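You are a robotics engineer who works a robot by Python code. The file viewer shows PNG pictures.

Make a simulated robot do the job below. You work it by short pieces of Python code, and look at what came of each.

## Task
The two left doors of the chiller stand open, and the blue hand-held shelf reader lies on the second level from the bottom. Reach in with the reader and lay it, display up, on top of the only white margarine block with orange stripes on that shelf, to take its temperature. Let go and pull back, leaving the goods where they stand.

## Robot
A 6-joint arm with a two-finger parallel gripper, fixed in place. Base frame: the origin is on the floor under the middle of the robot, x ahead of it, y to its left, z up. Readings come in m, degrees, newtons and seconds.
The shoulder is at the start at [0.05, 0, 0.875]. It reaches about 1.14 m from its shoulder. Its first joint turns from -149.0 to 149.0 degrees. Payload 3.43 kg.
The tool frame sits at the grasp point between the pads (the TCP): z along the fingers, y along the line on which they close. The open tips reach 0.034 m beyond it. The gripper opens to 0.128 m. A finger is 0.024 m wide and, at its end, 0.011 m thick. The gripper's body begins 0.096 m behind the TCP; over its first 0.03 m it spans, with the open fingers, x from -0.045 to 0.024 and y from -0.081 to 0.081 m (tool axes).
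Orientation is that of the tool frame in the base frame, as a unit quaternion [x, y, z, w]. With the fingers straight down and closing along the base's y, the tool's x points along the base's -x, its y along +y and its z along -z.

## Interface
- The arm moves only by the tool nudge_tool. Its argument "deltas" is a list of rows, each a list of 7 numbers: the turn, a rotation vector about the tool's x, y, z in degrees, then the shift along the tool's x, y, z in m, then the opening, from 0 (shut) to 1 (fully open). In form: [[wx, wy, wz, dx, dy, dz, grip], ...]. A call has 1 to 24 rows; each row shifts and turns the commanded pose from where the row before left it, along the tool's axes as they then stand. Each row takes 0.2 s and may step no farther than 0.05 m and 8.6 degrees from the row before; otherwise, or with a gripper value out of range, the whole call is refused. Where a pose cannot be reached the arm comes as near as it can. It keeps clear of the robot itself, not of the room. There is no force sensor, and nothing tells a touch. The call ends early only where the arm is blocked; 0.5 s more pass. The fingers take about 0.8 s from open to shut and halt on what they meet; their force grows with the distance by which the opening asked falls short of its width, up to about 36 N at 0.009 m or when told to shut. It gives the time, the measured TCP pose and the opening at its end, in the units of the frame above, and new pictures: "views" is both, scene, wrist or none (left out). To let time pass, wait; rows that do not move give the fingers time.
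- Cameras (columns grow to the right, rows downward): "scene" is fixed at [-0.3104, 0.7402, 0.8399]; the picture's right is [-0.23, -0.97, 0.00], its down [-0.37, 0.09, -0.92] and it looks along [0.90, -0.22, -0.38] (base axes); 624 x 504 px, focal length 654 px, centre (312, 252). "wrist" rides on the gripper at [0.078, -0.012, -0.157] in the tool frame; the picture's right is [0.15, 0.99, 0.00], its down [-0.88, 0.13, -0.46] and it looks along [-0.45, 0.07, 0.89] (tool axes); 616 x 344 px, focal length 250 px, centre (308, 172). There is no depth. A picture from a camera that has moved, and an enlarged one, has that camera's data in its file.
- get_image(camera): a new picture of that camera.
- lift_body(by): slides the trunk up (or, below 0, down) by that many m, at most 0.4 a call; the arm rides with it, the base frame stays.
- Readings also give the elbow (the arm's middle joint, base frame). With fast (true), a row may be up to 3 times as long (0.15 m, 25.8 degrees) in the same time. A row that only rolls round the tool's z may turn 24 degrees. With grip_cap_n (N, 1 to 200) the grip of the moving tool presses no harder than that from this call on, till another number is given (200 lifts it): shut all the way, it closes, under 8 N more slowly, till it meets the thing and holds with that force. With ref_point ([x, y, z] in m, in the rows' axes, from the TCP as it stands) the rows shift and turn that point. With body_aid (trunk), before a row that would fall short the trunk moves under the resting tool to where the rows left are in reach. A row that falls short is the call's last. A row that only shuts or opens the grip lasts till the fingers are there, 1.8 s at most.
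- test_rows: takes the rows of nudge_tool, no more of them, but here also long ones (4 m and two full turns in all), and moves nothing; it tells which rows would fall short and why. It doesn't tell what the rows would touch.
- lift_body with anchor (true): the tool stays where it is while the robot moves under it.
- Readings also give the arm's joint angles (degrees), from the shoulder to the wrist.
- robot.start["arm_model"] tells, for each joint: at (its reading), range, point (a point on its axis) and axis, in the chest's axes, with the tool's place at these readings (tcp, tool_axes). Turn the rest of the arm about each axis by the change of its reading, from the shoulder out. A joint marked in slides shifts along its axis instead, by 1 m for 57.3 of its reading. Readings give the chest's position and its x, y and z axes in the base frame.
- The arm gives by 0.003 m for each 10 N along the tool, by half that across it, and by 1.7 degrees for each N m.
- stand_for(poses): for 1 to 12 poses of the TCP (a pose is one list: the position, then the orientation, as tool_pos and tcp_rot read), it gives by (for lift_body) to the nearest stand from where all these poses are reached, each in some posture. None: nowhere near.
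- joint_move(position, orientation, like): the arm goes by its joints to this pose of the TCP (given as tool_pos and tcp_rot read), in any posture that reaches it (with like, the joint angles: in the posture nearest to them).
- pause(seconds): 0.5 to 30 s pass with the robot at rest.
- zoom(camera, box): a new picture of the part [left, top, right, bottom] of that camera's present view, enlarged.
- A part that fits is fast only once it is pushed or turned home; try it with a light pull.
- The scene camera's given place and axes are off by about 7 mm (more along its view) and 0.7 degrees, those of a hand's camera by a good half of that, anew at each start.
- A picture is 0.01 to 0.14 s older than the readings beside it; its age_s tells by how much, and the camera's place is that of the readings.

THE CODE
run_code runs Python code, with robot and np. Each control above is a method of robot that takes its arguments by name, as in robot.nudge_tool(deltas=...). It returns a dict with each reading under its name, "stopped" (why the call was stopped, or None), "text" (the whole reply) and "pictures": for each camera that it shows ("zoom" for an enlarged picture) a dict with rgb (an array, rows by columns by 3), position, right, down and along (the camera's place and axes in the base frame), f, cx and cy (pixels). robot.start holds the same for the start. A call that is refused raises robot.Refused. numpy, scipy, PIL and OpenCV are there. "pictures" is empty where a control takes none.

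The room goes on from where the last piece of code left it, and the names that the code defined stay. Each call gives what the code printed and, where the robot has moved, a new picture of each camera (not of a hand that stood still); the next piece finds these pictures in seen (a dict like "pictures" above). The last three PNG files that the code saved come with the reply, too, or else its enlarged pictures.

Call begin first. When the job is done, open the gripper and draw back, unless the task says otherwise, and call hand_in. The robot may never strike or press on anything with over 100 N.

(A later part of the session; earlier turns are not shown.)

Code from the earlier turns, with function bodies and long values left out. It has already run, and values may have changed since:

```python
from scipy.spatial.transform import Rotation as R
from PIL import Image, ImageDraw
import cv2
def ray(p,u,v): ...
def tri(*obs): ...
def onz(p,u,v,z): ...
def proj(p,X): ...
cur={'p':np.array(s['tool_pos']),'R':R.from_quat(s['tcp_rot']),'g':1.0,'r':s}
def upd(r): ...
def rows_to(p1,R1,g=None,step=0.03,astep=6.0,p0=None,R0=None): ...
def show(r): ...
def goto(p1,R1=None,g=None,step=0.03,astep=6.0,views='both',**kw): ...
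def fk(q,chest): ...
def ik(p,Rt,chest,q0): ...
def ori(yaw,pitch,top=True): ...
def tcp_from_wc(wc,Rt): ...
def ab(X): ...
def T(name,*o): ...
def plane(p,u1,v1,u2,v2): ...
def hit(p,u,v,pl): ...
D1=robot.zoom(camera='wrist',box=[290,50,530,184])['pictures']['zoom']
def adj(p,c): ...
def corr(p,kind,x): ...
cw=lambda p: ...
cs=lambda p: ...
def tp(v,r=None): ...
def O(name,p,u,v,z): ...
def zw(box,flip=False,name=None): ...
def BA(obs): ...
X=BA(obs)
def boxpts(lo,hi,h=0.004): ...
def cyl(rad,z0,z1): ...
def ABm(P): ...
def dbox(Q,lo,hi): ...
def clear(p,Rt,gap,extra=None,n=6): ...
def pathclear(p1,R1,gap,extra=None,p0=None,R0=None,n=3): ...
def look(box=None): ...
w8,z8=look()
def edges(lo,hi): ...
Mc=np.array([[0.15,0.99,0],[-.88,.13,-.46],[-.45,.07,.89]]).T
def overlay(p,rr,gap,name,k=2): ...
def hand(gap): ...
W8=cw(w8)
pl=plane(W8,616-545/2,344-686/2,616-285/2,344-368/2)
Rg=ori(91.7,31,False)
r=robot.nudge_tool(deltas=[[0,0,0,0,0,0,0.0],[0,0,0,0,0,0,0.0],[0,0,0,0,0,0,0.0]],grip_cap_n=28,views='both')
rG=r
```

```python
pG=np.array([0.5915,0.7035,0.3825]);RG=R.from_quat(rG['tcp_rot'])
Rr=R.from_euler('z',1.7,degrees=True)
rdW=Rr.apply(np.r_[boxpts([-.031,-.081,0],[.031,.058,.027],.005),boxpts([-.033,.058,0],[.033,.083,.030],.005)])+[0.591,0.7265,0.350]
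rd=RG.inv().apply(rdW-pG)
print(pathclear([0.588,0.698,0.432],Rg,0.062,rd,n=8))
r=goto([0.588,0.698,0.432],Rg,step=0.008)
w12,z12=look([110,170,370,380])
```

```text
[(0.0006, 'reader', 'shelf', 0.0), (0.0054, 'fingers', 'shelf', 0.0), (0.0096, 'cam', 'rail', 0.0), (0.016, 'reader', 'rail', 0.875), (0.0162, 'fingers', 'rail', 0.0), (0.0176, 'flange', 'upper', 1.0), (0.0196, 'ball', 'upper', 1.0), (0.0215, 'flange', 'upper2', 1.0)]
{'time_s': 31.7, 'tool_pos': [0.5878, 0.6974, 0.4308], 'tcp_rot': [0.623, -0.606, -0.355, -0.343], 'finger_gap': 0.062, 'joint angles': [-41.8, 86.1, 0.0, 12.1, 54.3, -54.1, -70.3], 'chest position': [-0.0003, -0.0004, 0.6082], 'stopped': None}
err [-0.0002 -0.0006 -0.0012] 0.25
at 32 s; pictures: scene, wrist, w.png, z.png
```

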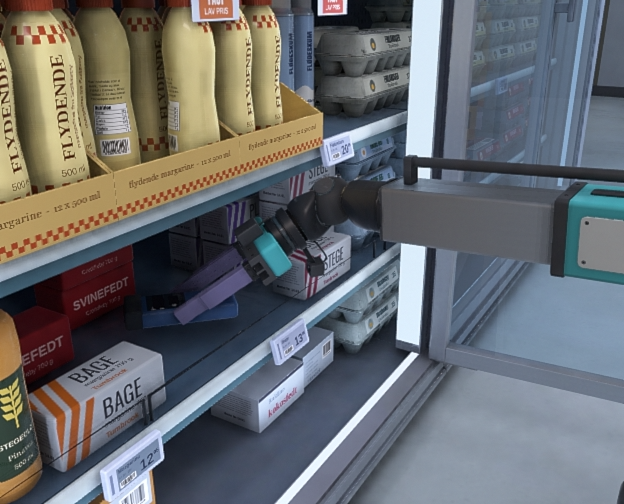

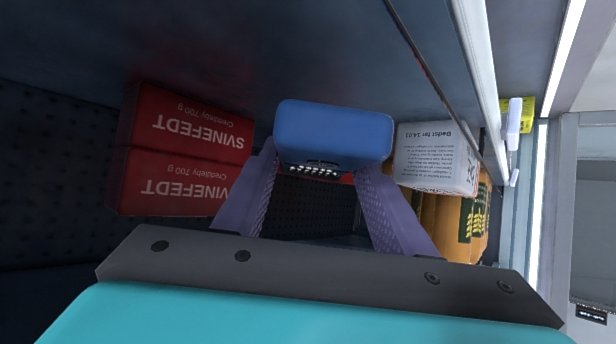

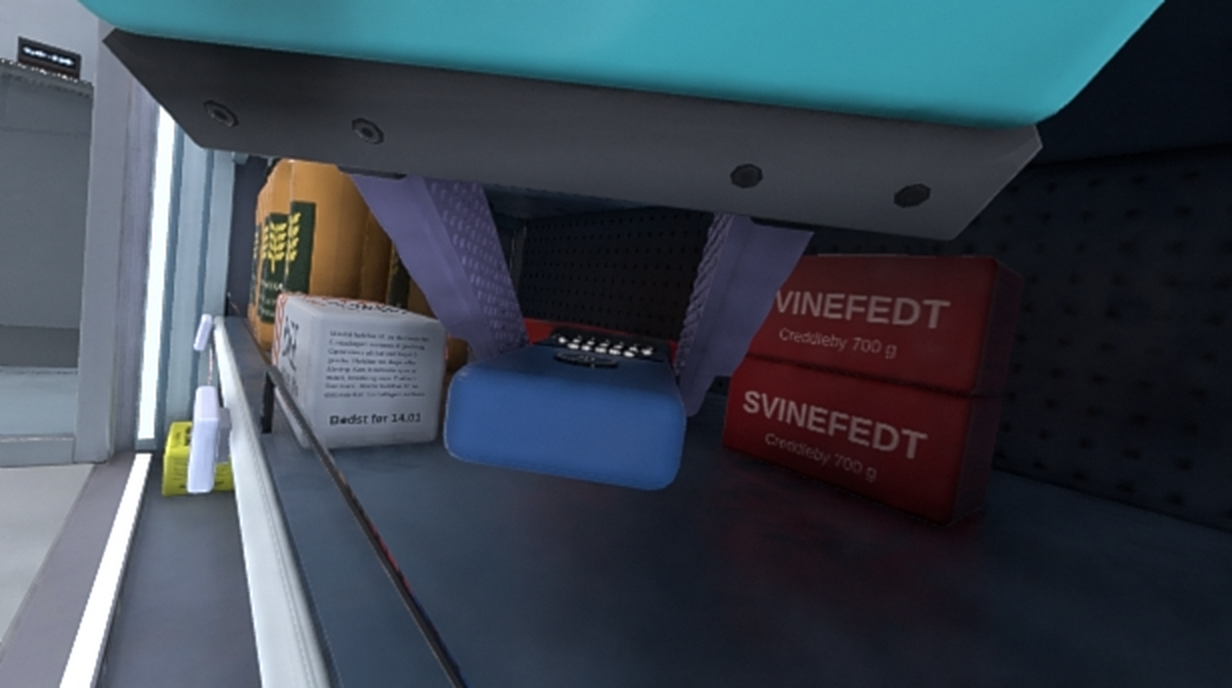

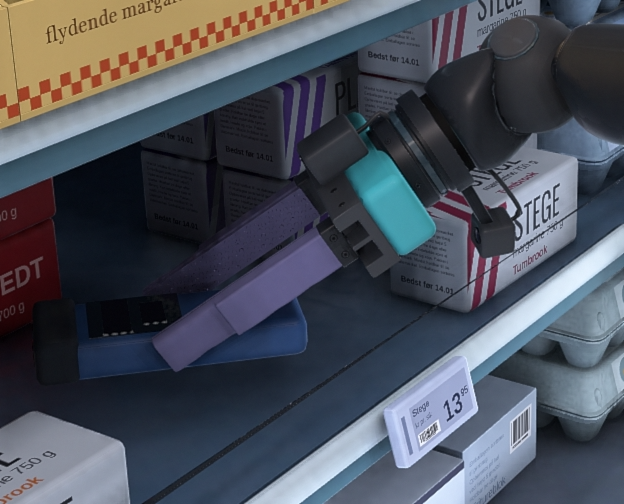

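```python
def xy(a,b,z): return np.array([a*0.7133-b*0.7009,a*0.7009+b*0.7133,z])
P1=xy(0.86,0.088,0.445);P2=xy(0.835,0.11,0.466)
print(pathclear(P1,Rg,0.062,rd,n=4));print(pathclear(P2,Rg,0.062,rd,p0=P1,R0=Rg,n=4))
for yw in (91.7,96,100):
    Rp=ori(yw,31,False);y=np.radians(yw);Pp=xy(0.8725,0.304,0.465)-0.023*np.array([np.cos(y),np.sin(y),0])
    print(yw,Pp.round(4),pathclear(Pp,Rp,0.062,rd,p0=P2,R0=Rg,n=6))
r=goto(P1,Rg,step=0.01)
r=goto(P2,Rg,step=0.01)
w13,z13=look([60,150,400,424])
```

```text
[(0.0125, 'reader', 'rail', 0.25), (0.0195, 'flange', 'upper', 0.0), (0.0212, 'ball', 'upper', 0.0), (0.0232, 'flange', 'upper2', 0.0)]
[(0.0216, 'reader', 'bage', 1.0), (0.023, 'reader', 'rail', 0.0), (0.0239, 'body', 'upper2', 1.0), (0.0263, 'body', 'upper', 0.75)]
91.7 [0.41   0.8054 0.465 ] [(0.01, 'reader', 'bage', 1.0), (0.0155, 'fingers', 'bage', 1.0), (0.0165, 'body', 'upper2', 1.0), (0.0174, 'body', 'upper', 0.875), (0.0175, 'reader', 'bottle', 1.0), (0.0272, 'flange', 'upper', 1.0)]
96 [0.4117 0.8055 0.465 ] [(0.01, 'reader', 'bage', 1.0), (0.0115, 'body', 'upper2', 1.0), (0.0153, 'reader', 'bottle', 1.0), (0.0155, 'fingers', 'bage', 1.0), (0.0172, 'body', 'upper', 0.75), (0.0213, 'flange', 'upper', 1.0)]
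100 [0.4133 0.8057 0.465 ] [(0.0085, 'body', 'upper2', 1.0), (0.01, 'reader', 'bage', 1.0), (0.0137, 'reader', 'bottle', 1.0), (0.0145, 'flange', 'upper', 1.0), (0.0155, 'fingers', 'bage', 1.0), (0.0171, 'body', 'upper', 0.625)]
{'time_s': 33.3, 'tool_pos': [0.5513, 0.6673, 0.445], 'tcp_rot': [0.623, -0.606, -0.355, -0.343], 'finger_gap': 0.062, 'joint angles': [-41.9, 86.9, 0.0, 9.4, 53.8, -54.6, -69.5], 'chest position': [-0.0003, -0.0004, 0.6082], 'stopped': None}
err [-0.0005  0.0018  0.    ] 0.25
{'time_s': 34.5, 'tool_pos': [0.5186, 0.6646, 0.466], 'tcp_rot': [0.625, -0.605, -0.353, -0.344], 'finger_gap': 0.062, 'joint angles': [-43.7, 88.7, 0.0, 7.8, 51.7, -54.1, -66.5], 'chest position': [-0.0003, -0.0004, 0.6081], 'stopped': None}
err [0.0001 0.0009 0.    ] 0.19
at 35 s; pictures: scene, wrist, w.png, z.png
```

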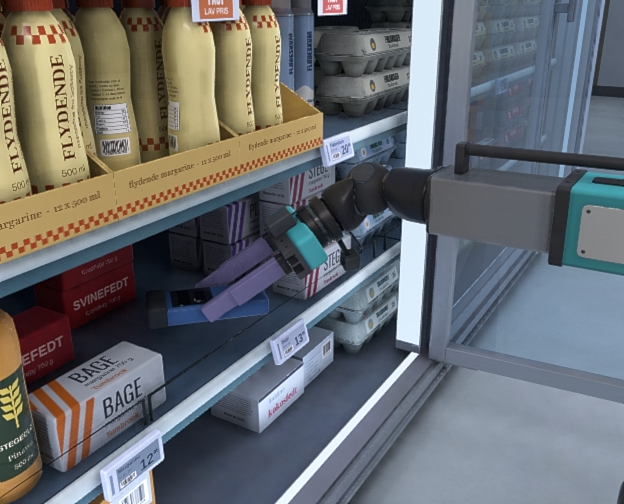

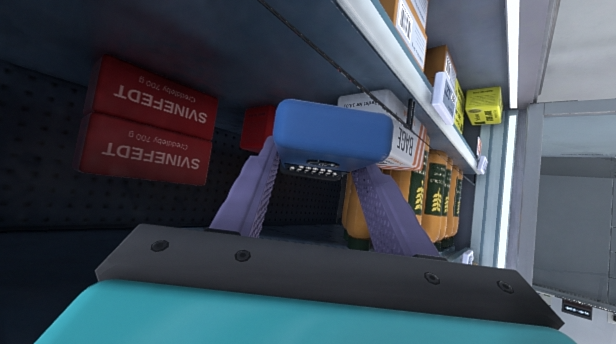

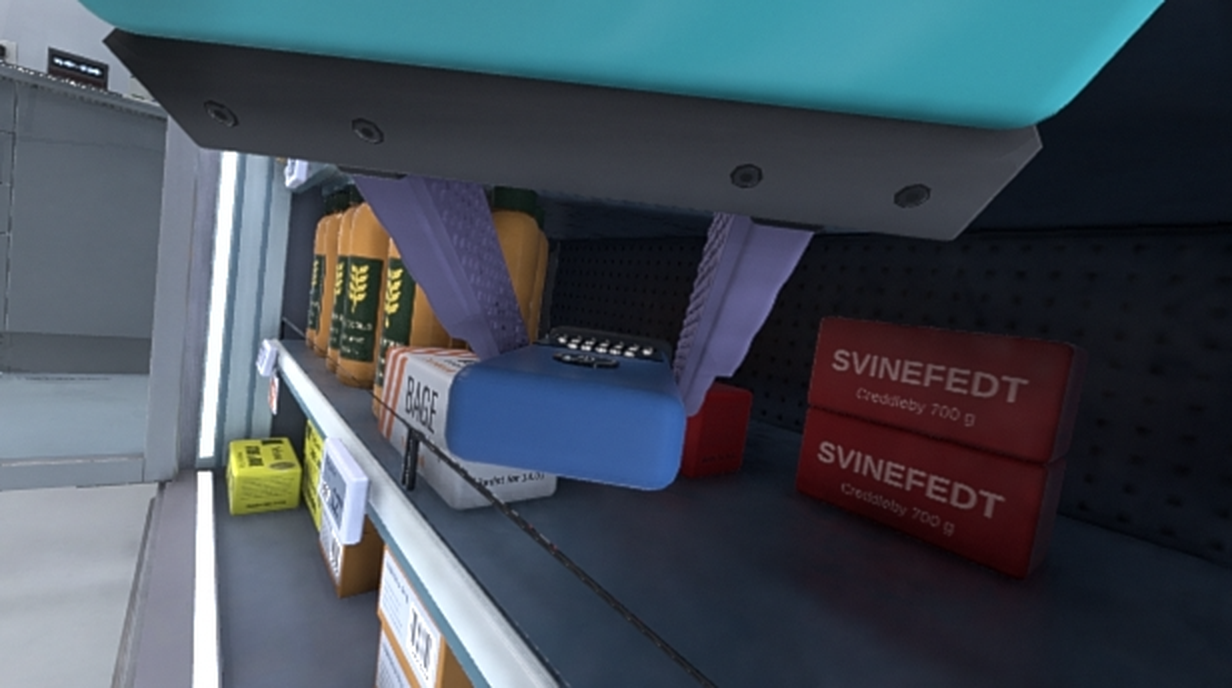

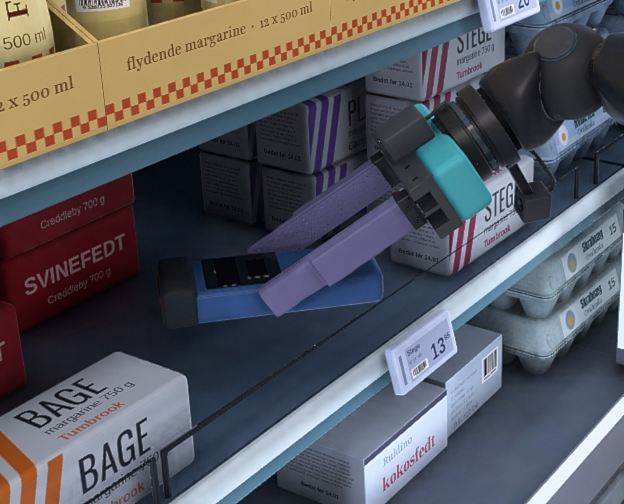

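```python
yw=98;Rp=ori(yw,31,False);y=np.radians(yw);hd=np.array([np.cos(y),np.sin(y),0])
Pp=xy(0.8725,0.305,0.465)-0.023*hd
Pm=xy(0.848,0.235,0.465)
print(pathclear(Pm,Rp,0.062,rd,n=4))
r=goto(Pm,Rp,step=0.012)
w14,z14=look([0,200,330,466])
```

```text
[(0.0104, 'reader', 'bage', 1.0), (0.0155, 'fingers', 'bage', 1.0), (0.0167, 'body', 'upper2', 1.0), (0.0174, 'body', 'upper', 0.875)]
{'time_s': 37.1, 'tool_pos': [0.4389, 0.7618, 0.4642], 'tcp_rot': [0.658, -0.571, -0.371, -0.322], 'finger_gap': 0.062, 'joint angles': [-52.9, 88.7, 0.0, 10.0, 50.2, -52.0, -64.0], 'chest position': [-0.0003, -0.0004, 0.6082], 'stopped': None}
err [-0.0013 -0.0002 -0.0008] 0.19
at 37 s; pictures: scene, wrist, w.png, z.png
```

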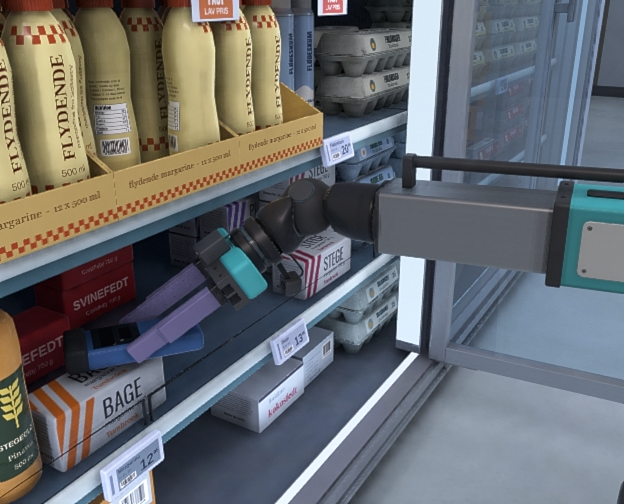

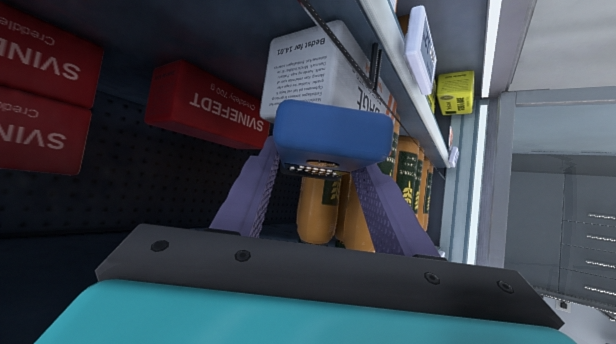

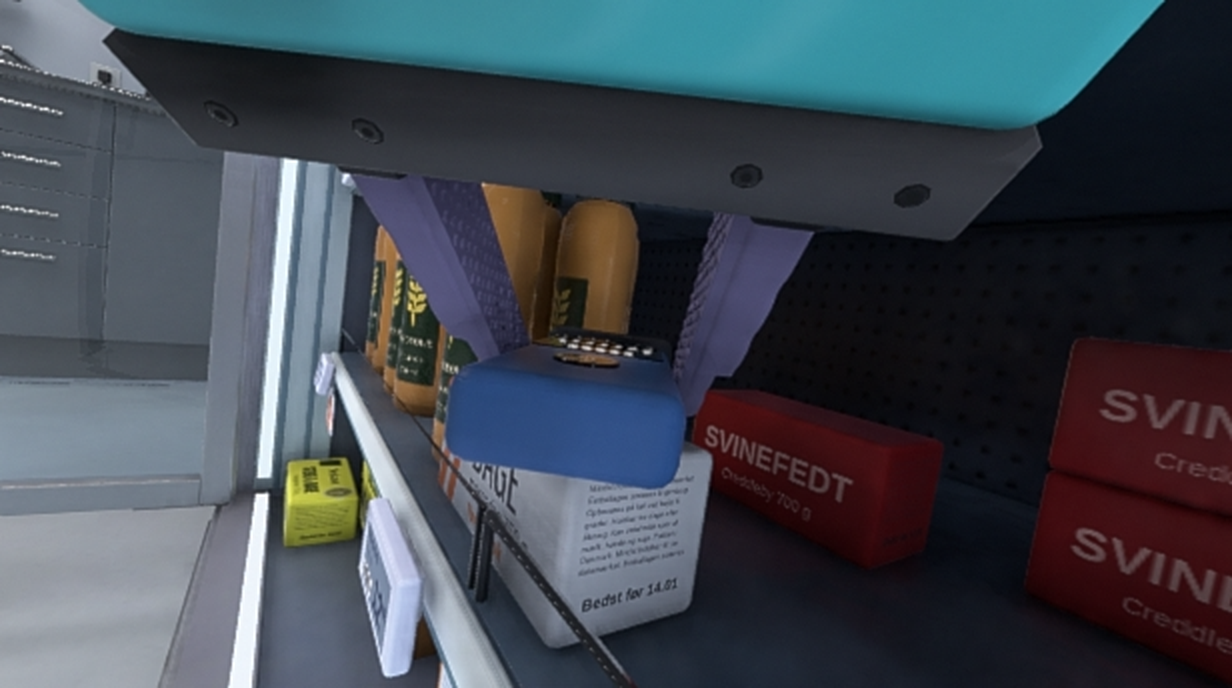

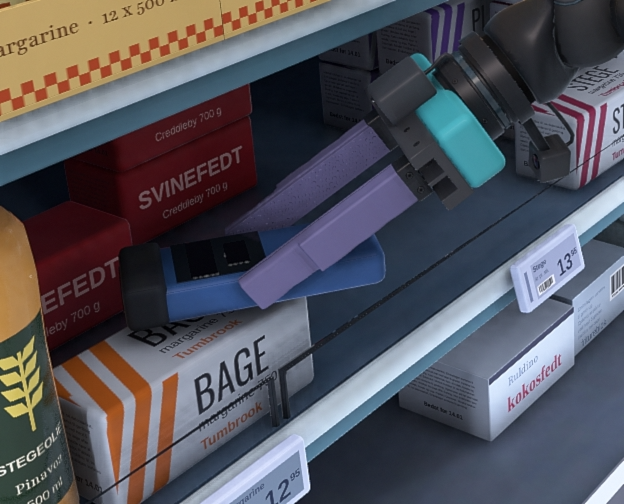

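```python
Pp[2]=0.463
r=goto(Pp,Rp,step=0.008)
w15,z15=look([0,280,240,474])
r15=r
def draw(p,rr,name,k=2):
    im=Image.fromarray(np.clip(255*(p['rgb']/255.)**0.7,0,255).astype(np.uint8));im=im.resize((im.width*k,im.height*k),Image.LANCZOS);d=ImageDraw.Draw(im)
    for a,b in edges([-.031,-.081,0],[.031,.083,.027]):
        f=lambda v: tp(RG.inv().apply(Rr.apply(v)+[0.591,0.7265,0.350]-pG),rr)
        d.line([tuple(k*proj(cs(p),f(a))),tuple(k*proj(cs(p),f(b)))],fill=(255,255,0))
    for a,b in edges([.837,.228,.35],[.908,.391,.422]): d.line([tuple(k*proj(cs(p),xy(*a))),tuple(k*proj(cs(p),xy(*b)))],fill=(0,255,0))
    im.save(name)
draw(z15,r15,'o1.png')
print('centre',ab(tp(RG.inv().apply(np.array([0.591,0.7275,0.350])-pG))))
```

```text
{'time_s': 38.9, 'tool_pos': [0.4125, 0.8053, 0.464], 'tcp_rot': [0.657, -0.571, -0.371, -0.322], 'finger_gap': 0.062, 'joint angles': [-56.8, 88.7, 0.0, 11.1, 48.2, -49.0, -60.7], 'chest position': [-0.0003, -0.0004, 0.6082], 'stopped': None}
err [ 0.0007 -0.001   0.001 ] 0.13
centre [0.8732 0.3047 0.4317]
at 39 s; pictures: scene, wrist, w.png, z.png, o1.png
```

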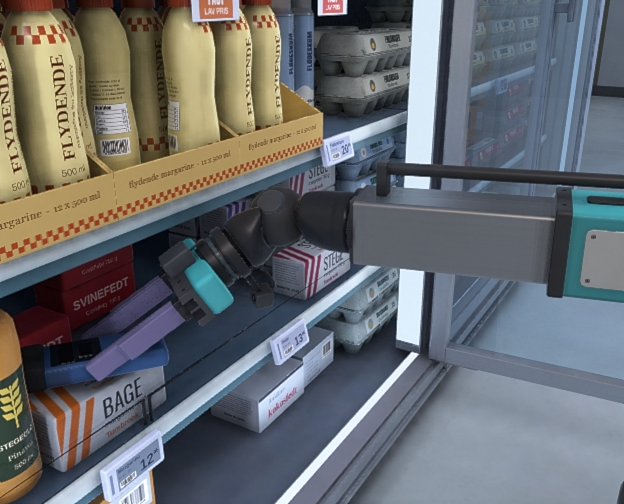

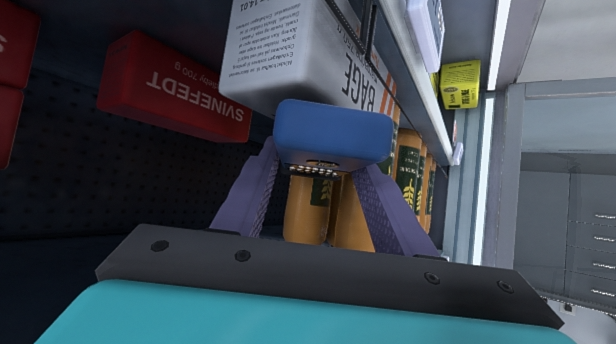

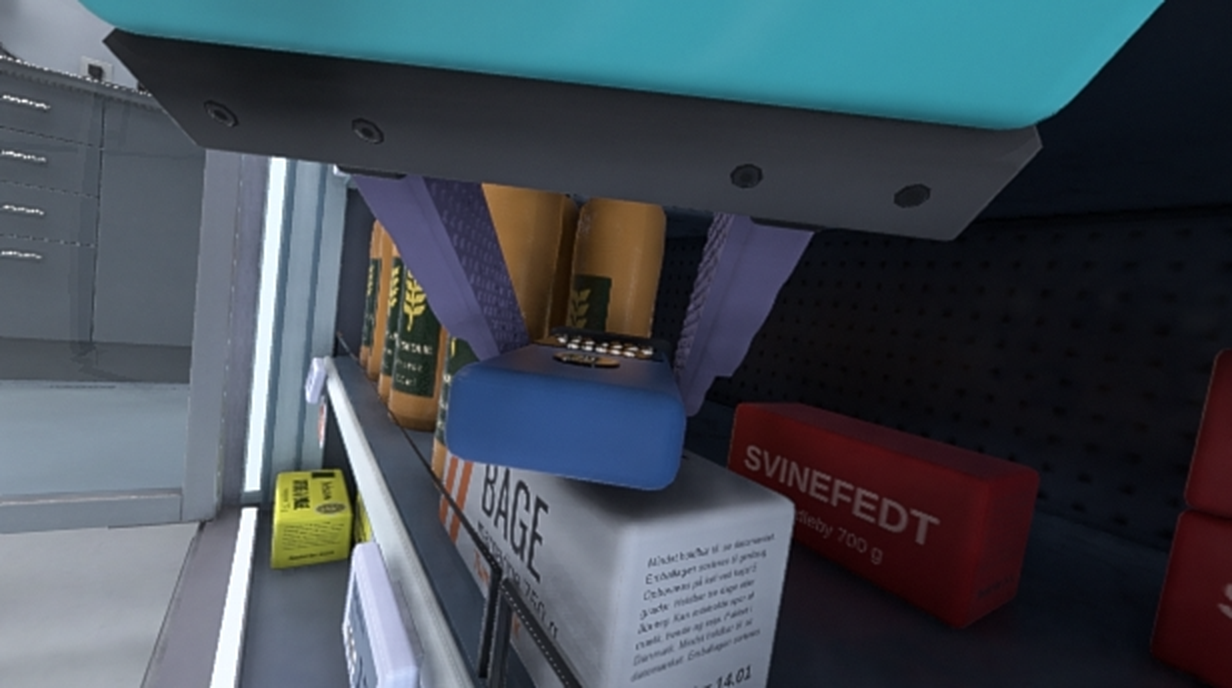

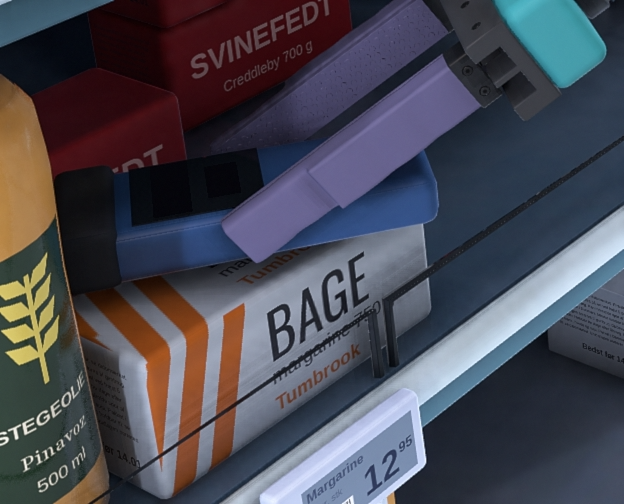

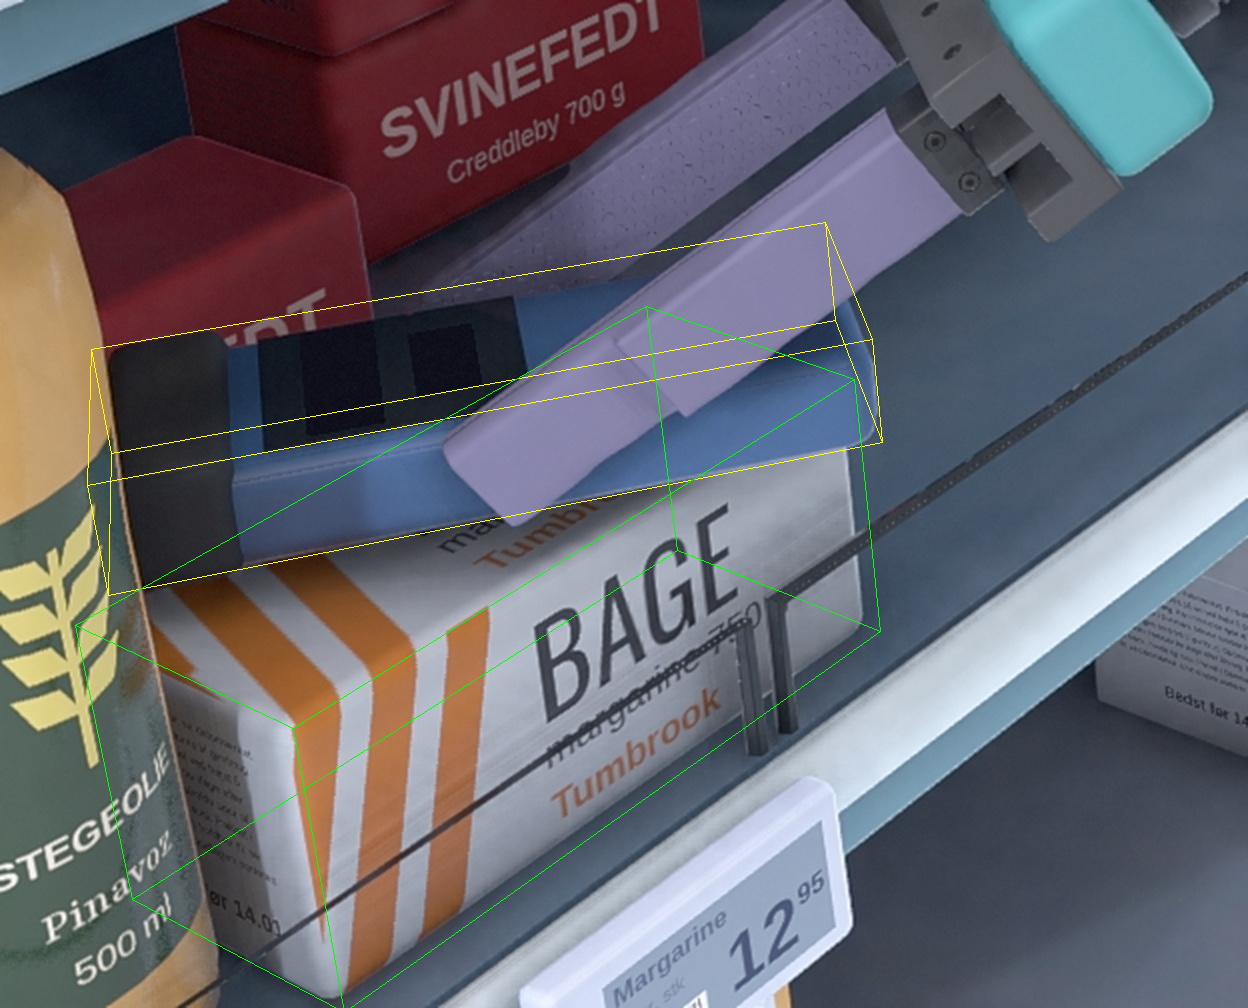

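```python
def rel(d,n=2,g=None):
    g=cur['g'] if g is None else g
    v=cur['R'].inv().apply(np.array(d,float))/n
    r=robot.nudge_tool(deltas=[[0,0,0,*map(float,v),g]]*n+[[0,0,0,0,0,0,g]],views='both');upd(r);return r
def gray(p): return cv2.cvtColor(p['rgb'],cv2.COLOR_RGB2GRAY).astype(np.float32)
def shift(a,b,box):
    l,t,rr,bb=box;A=gray(a)[t:bb,l:rr];B=gray(b)[t:bb,l:rr]
    return np.round(cv2.phaseCorrelate(A,B,cv2.createHanningWindow(A.shape[::-1],cv2.CV_32F))[0],2)
zs=[z15];
for dz in (0.004,0.002,0.002):
    r=rel([0,0,-dz]);zz=robot.zoom(camera='scene',box=[0,280,240,474])['pictures']['zoom']
    print(r['tool_pos'],r['joint angles'],'reader',shift(z15,zz,(100,150,220,260)),'hand',shift(z15,zz,(430,10,560,130)),'block',shift(z15,zz,(140,310,370,420)));zs.append(zz)
w16,z16=look([0,280,240,474])
```

```text
[0.4139, 0.8059, 0.4584] [-56.7, 88.4, 0.0, 11.2, 48.5, -48.9, -61.1] reader [1.51 6.22] hand [0.78 6.92] block [ 0.01 -0.  ]
[0.4137, 0.8049, 0.4582] [-56.6, 88.3, 0.0, 11.1, 48.7, -48.9, -61.3] reader [4.82 8.66] hand [4.11 8.82] block [-0.01  0.01]
[0.4141, 0.8056, 0.455] [-56.6, 88.1, 0.0, 11.2, 48.8, -48.7, -61.5] reader [ 3.92 12.76] hand [ 2.46 14.07] block [-0.   -0.01]
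at 41 s; pictures: scene, wrist, w.png, z.png
```

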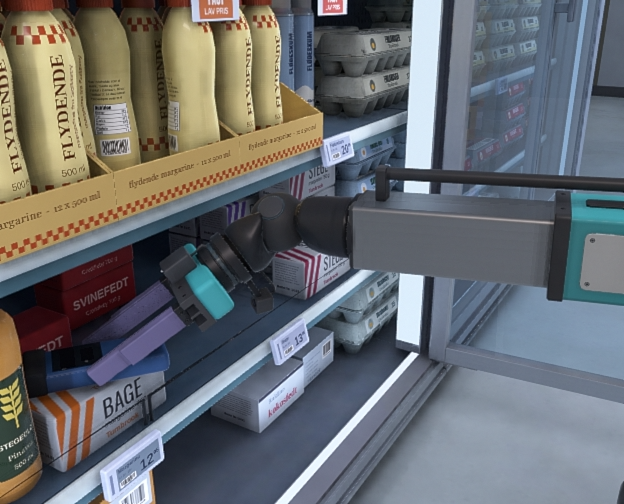

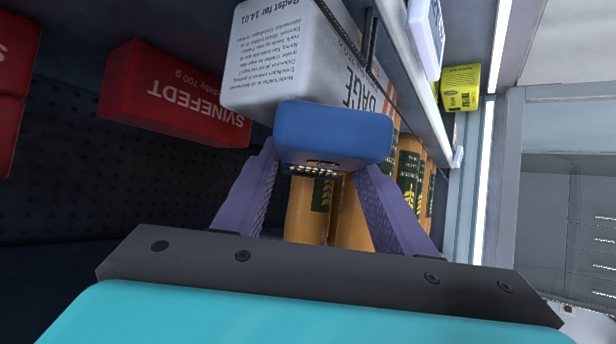

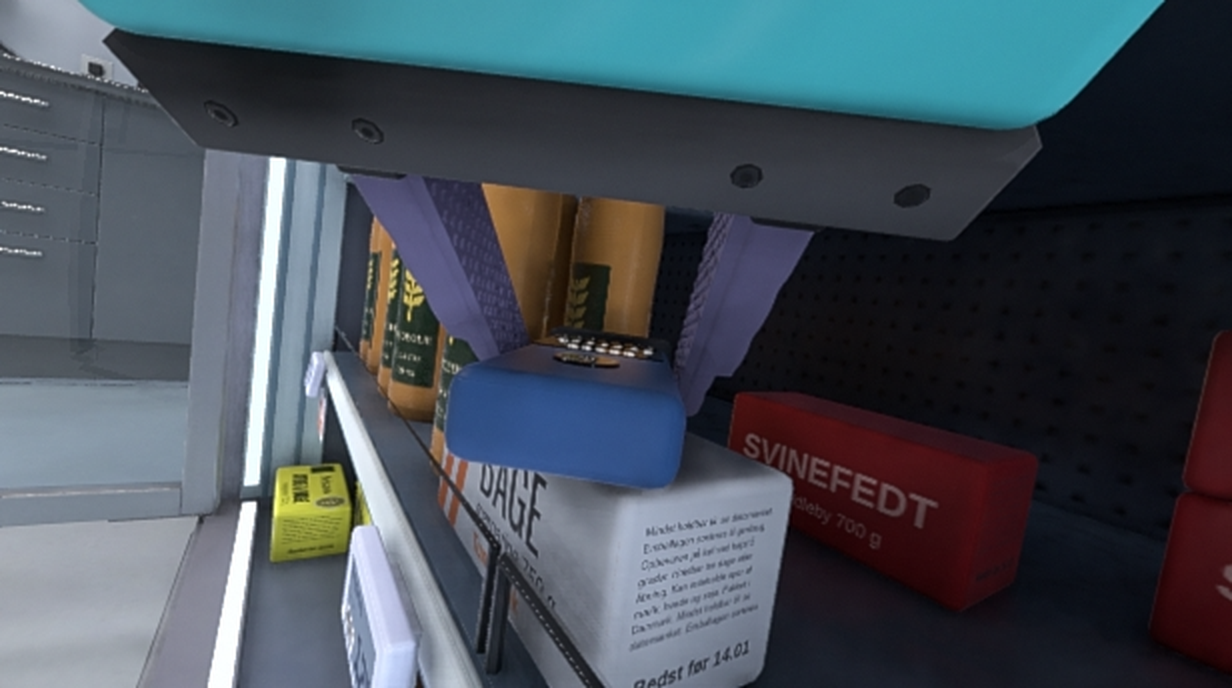

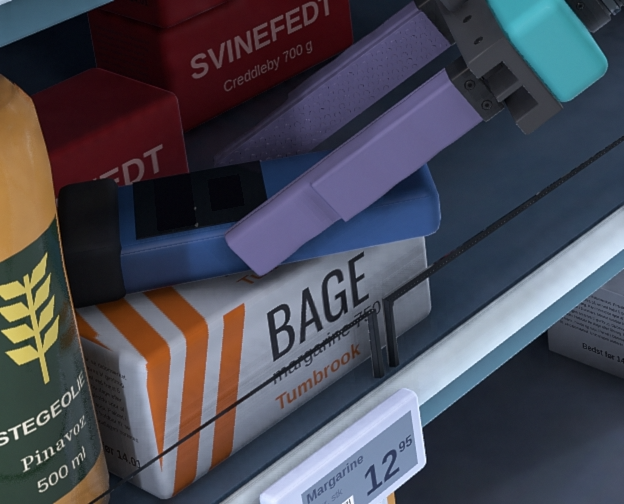

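```python
prev=shift(z15,z16,(100,150,220,260))
for i in range(3):
    r=rel([0,0,-0.0012],n=1);zz=robot.zoom(camera='scene',box=[0,280,240,474])['pictures']['zoom']
    sh=shift(z15,zz,(100,150,220,260))
    print(r['tool_pos'],r['joint angles'],'reader',sh,'hand',shift(z15,zz,(430,10,560,130)),'block',shift(z15,zz,(140,310,370,420)),'inhand',shift(w15,r['pictures']['wrist'],(285,95,385,125)));zs.append(zz)
    if sh[1]-prev[1]<0.7: break
    prev=sh
w17,z17=look([0,280,240,474])
```

```text
[0.4134, 0.8052, 0.4543] [-56.6, 88.0, 0.0, 11.2, 48.7, -48.7, -61.4] reader [-0.42  0.13] hand [ 2.31 15.64] block [ 0.01 -0.02] inhand [-15.48  -2.06]
at 42 s; pictures: scene, wrist, w.png, z.png
```

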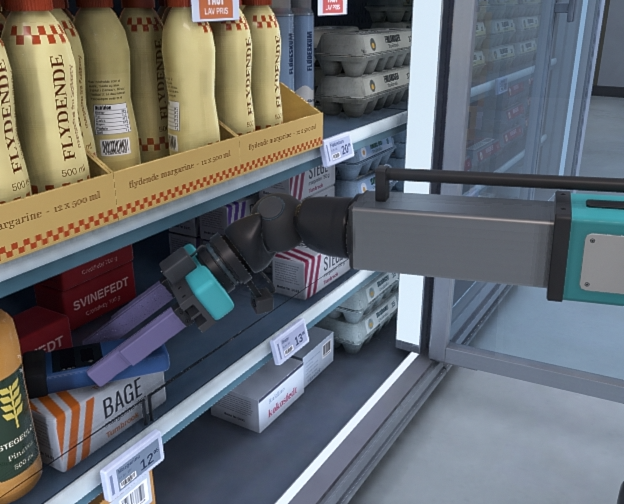

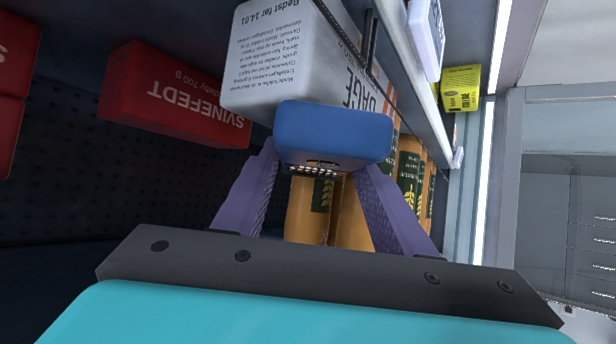

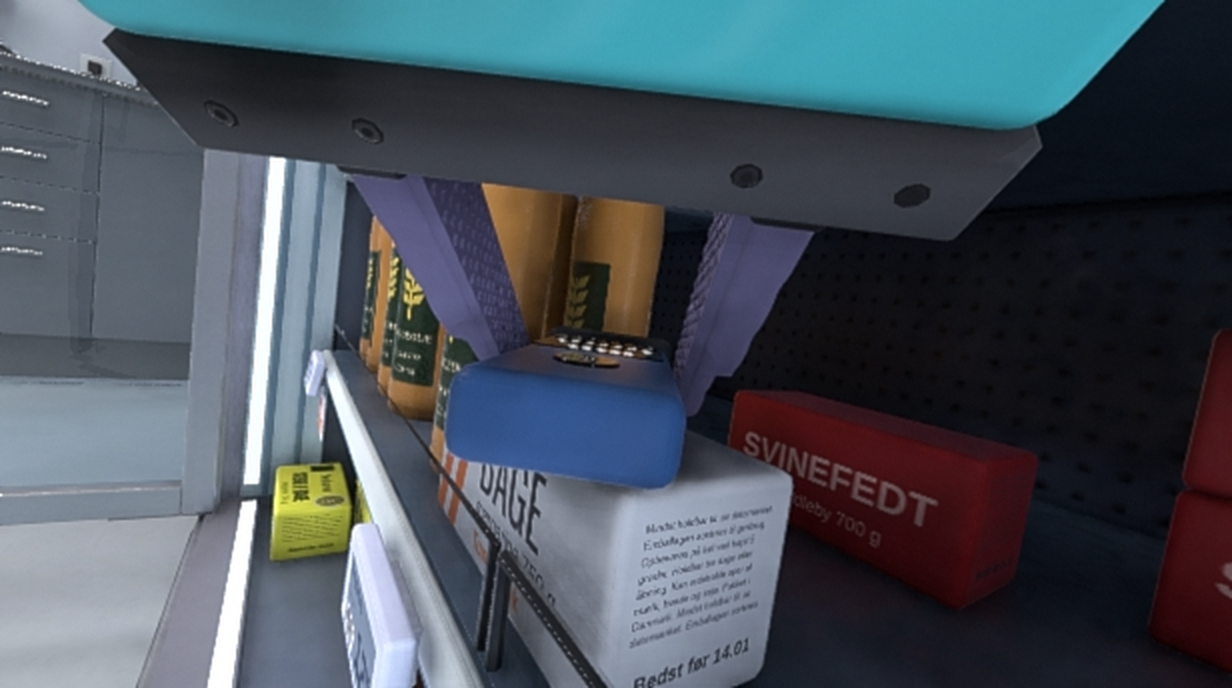

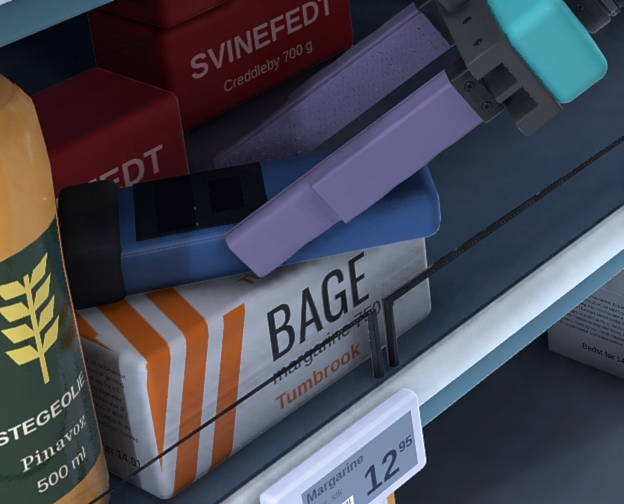

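```python
def tm(a,b,box,m=25):
    l,t,rr,bb=box;A=a['rgb'][t:bb,l:rr].astype(np.float32);B=b['rgb'][t-m:bb+m,l-m:rr+m].astype(np.float32)
    c=cv2.matchTemplate(B,A,cv2.TM_CCOEFF_NORMED);j,i=np.unravel_index(c.argmax(),c.shape)
    sp=lambda a,b,c:0.5*(a-c)/(a-2*b+c)
    return np.round([i-m+sp(*c[j,i-1:i+2]),j-m+sp(*c[j-1:j+2,i])],2)
bx=(100,180,200,250);bf=(225,170,345,250)
for zz in zs[1:]: print(tm(z15,zz,bx),tm(z15,zz,bf),tm(z15,zz,(440,40,560,120)))
prev=tm(z15,z17,bx)
for i in range(2):
    r=rel([0,0,-0.0012],n=1);zz=robot.zoom(camera='scene',box=[0,280,240,474])['pictures']['zoom'];zs.append(zz)
    sh=tm(z15,zz,bx);print(r['tool_pos'],sh,tm(z15,zz,bf),tm(z15,zz,(440,40,560,120)))
    if sh[1]-prev[1]<0.8: break
    prev=sh
w18,z18=look([0,280,240,474])
```

```text
[1.53 6.03] [1.03 6.08] [0.21 6.92]
[5.21 7.91] [4.53 7.7 ] [3.65 8.95]
[ 4.15 12.99] [ 3.32 13.06] [ 2.02 14.12]
[ 4.16 14.71] [ 3.83 14.17] [ 1.97 15.64]
[0.4133, 0.8053, 0.4541] [ 4.33 15.16] [ 3.18 14.93] [ 1.49 15.68]
at 42 s; pictures: scene, wrist, w.png, z.png
```

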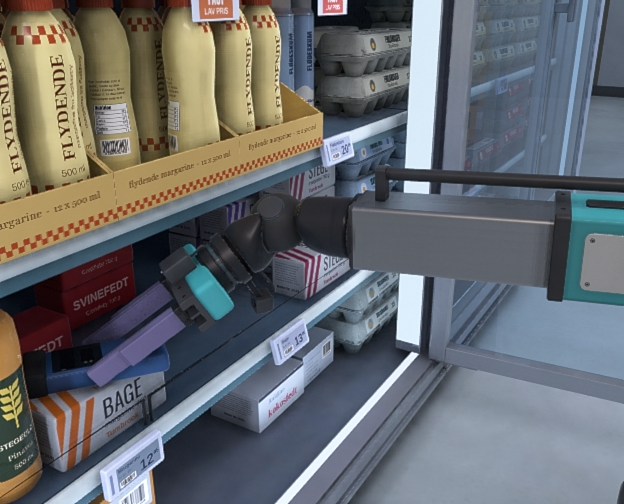

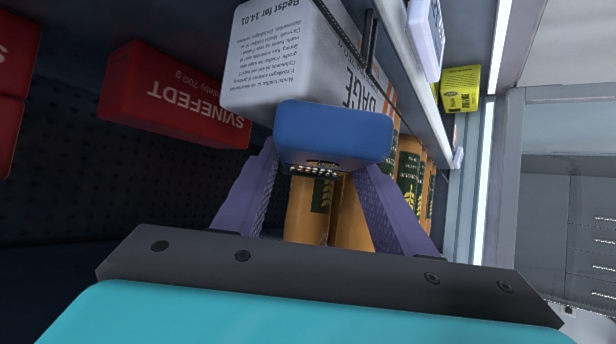

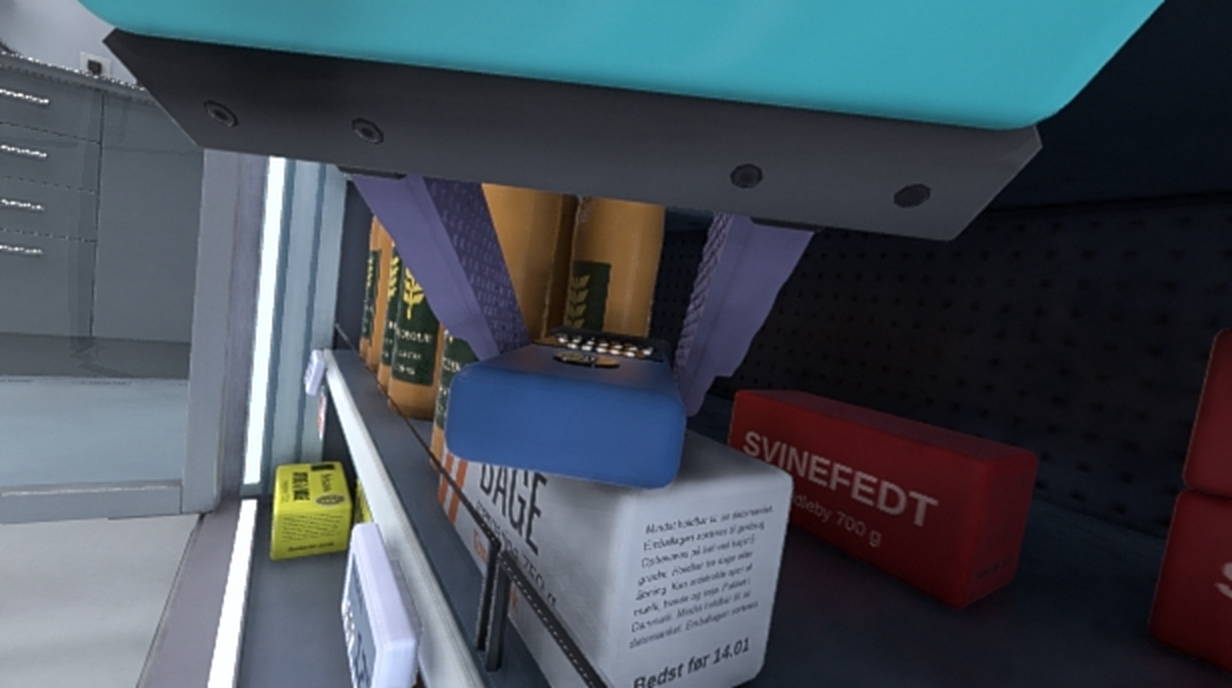

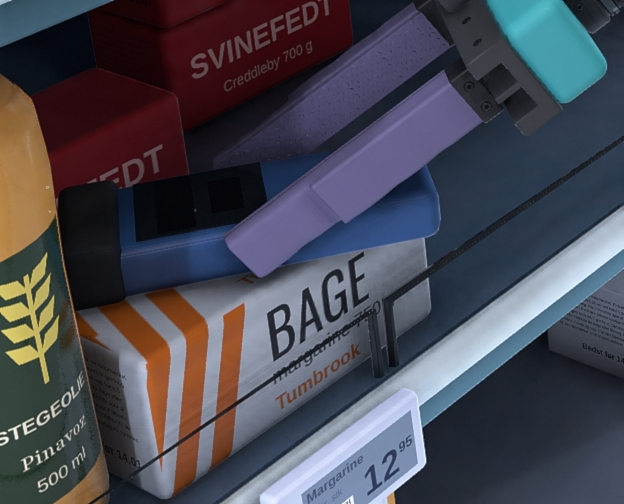

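```python
rows=[[0,0,0,0,0,0,g] for g in (0.45,0.50,0.55,0.62,0.70,0.70,0.70)]
r=robot.nudge_tool(deltas=rows,views='both');upd(r);cur['g']=0.70;show(r)
w19,z19=look([0,280,240,474])
print(tm(z18,z19,(100,190,200,260)),tm(z18,z19,(140,310,370,420)))
```

```text
{'time_s': 44.8, 'tool_pos': [0.4149, 0.8038, 0.4536], 'tcp_rot': [0.658, -0.57, -0.37, -0.324], 'finger_gap': 0.0899, 'joint angles': [-56.6, 87.8, 0.0, 11.1, 49.1, -48.4, -62.1], 'chest position': [-0.0004, -0.0005, 0.6082], 'stopped': None}
[1.67 0.13] [-0.    0.01]
at 45 s; pictures: scene, wrist, w.png, z.png
```

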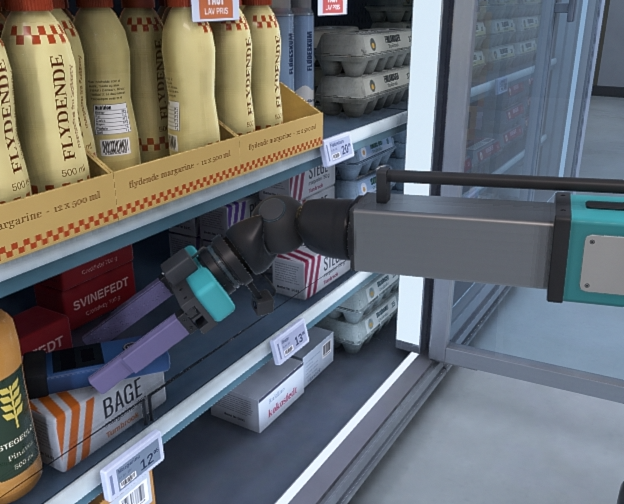

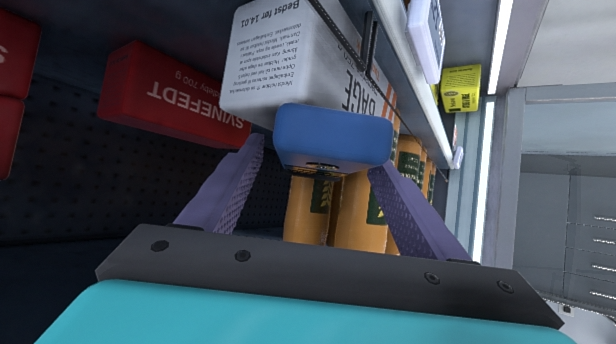

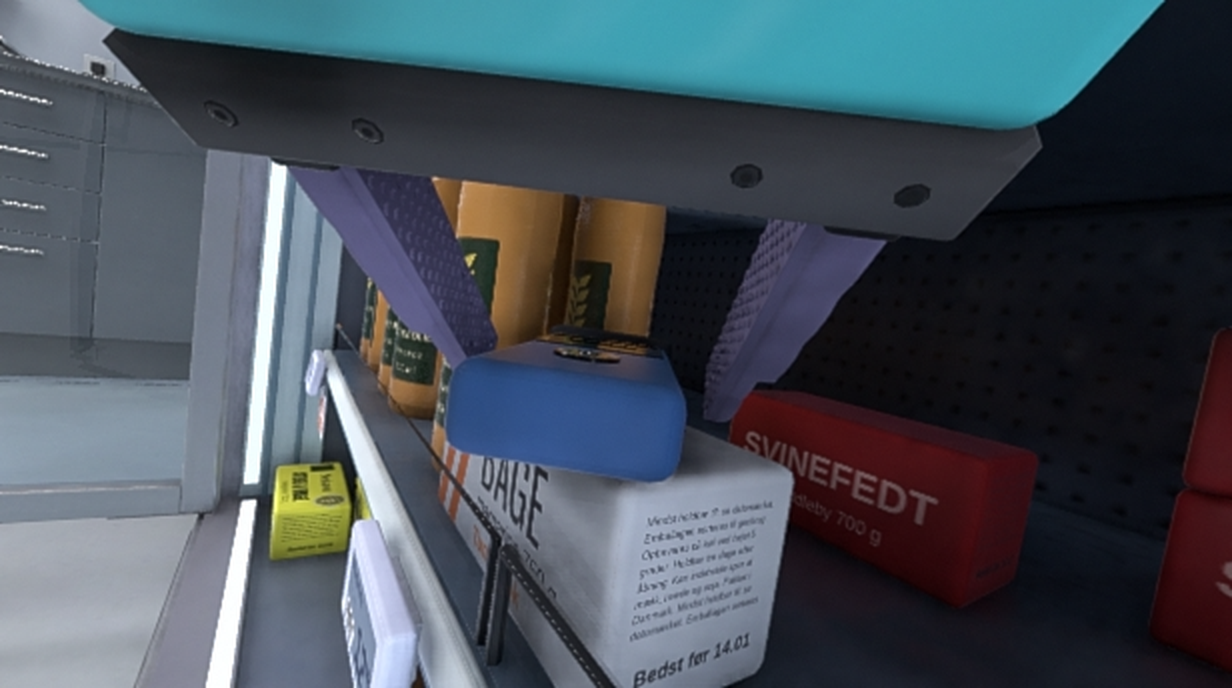

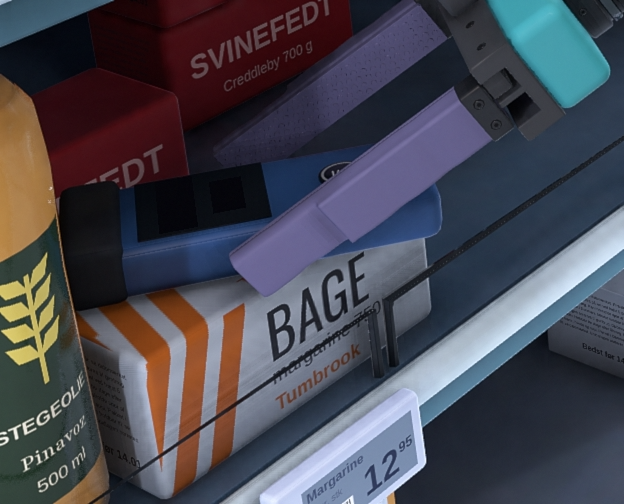

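```python
Pa=cur['p']-0.025*hd+[0,0,0.008];Pb=cur['p']-0.125*hd+[0,0,0.016]
print(pathclear(Pa,cur['R'],0.09,n=3),pathclear(Pb,cur['R'],0.09,p0=Pa,n=3))
Rk=cur['R']
r=goto(Pa,Rk,step=0.008)
r=goto(Pb,Rk,step=0.015)
w20,z20=look([0,280,240,474])
print(tm(z19,z20,(100,190,200,260)),tm(z19,z20,(140,310,370,420)))
```

```text
[(0.0039, 'fingers', 'bage', 0.0), (0.0192, 'body', 'upper2', 0.25), (0.0208, 'body', 'upper', 1.0)] [(0.0123, 'fingers', 'bage', 0.0), (0.0208, 'body', 'upper', 0.0), (0.0216, 'body', 'upper2', 0.0)]
{'time_s': 46.1, 'tool_pos': [0.4181, 0.7821, 0.4598], 'tcp_rot': [0.657, -0.571, -0.37, -0.325], 'finger_gap': 0.0899, 'joint angles': [-55.3, 88.4, 0.0, 10.1, 49.5, -49.7, -62.7], 'chest position': [-0.0004, -0.0005, 0.6082], 'stopped': None}
err [-0.0003  0.0031 -0.0018] 0.2
{'time_s': 47.9, 'tool_pos': [0.4313, 0.6791, 0.4694], 'tcp_rot': [0.657, -0.571, -0.37, -0.326], 'finger_gap': 0.0899, 'joint angles': [-48.9, 89.0, 0.0, 5.9, 52.1, -55.1, -67.1], 'chest position': [-0.0004, -0.0005, 0.6082], 'stopped': None}
err [-0.001  -0.0009 -0.0002] 0.27
[-0.02  0.05] [-0. -0.]
at 48 s; pictures: scene, wrist, w.png, z.png
```

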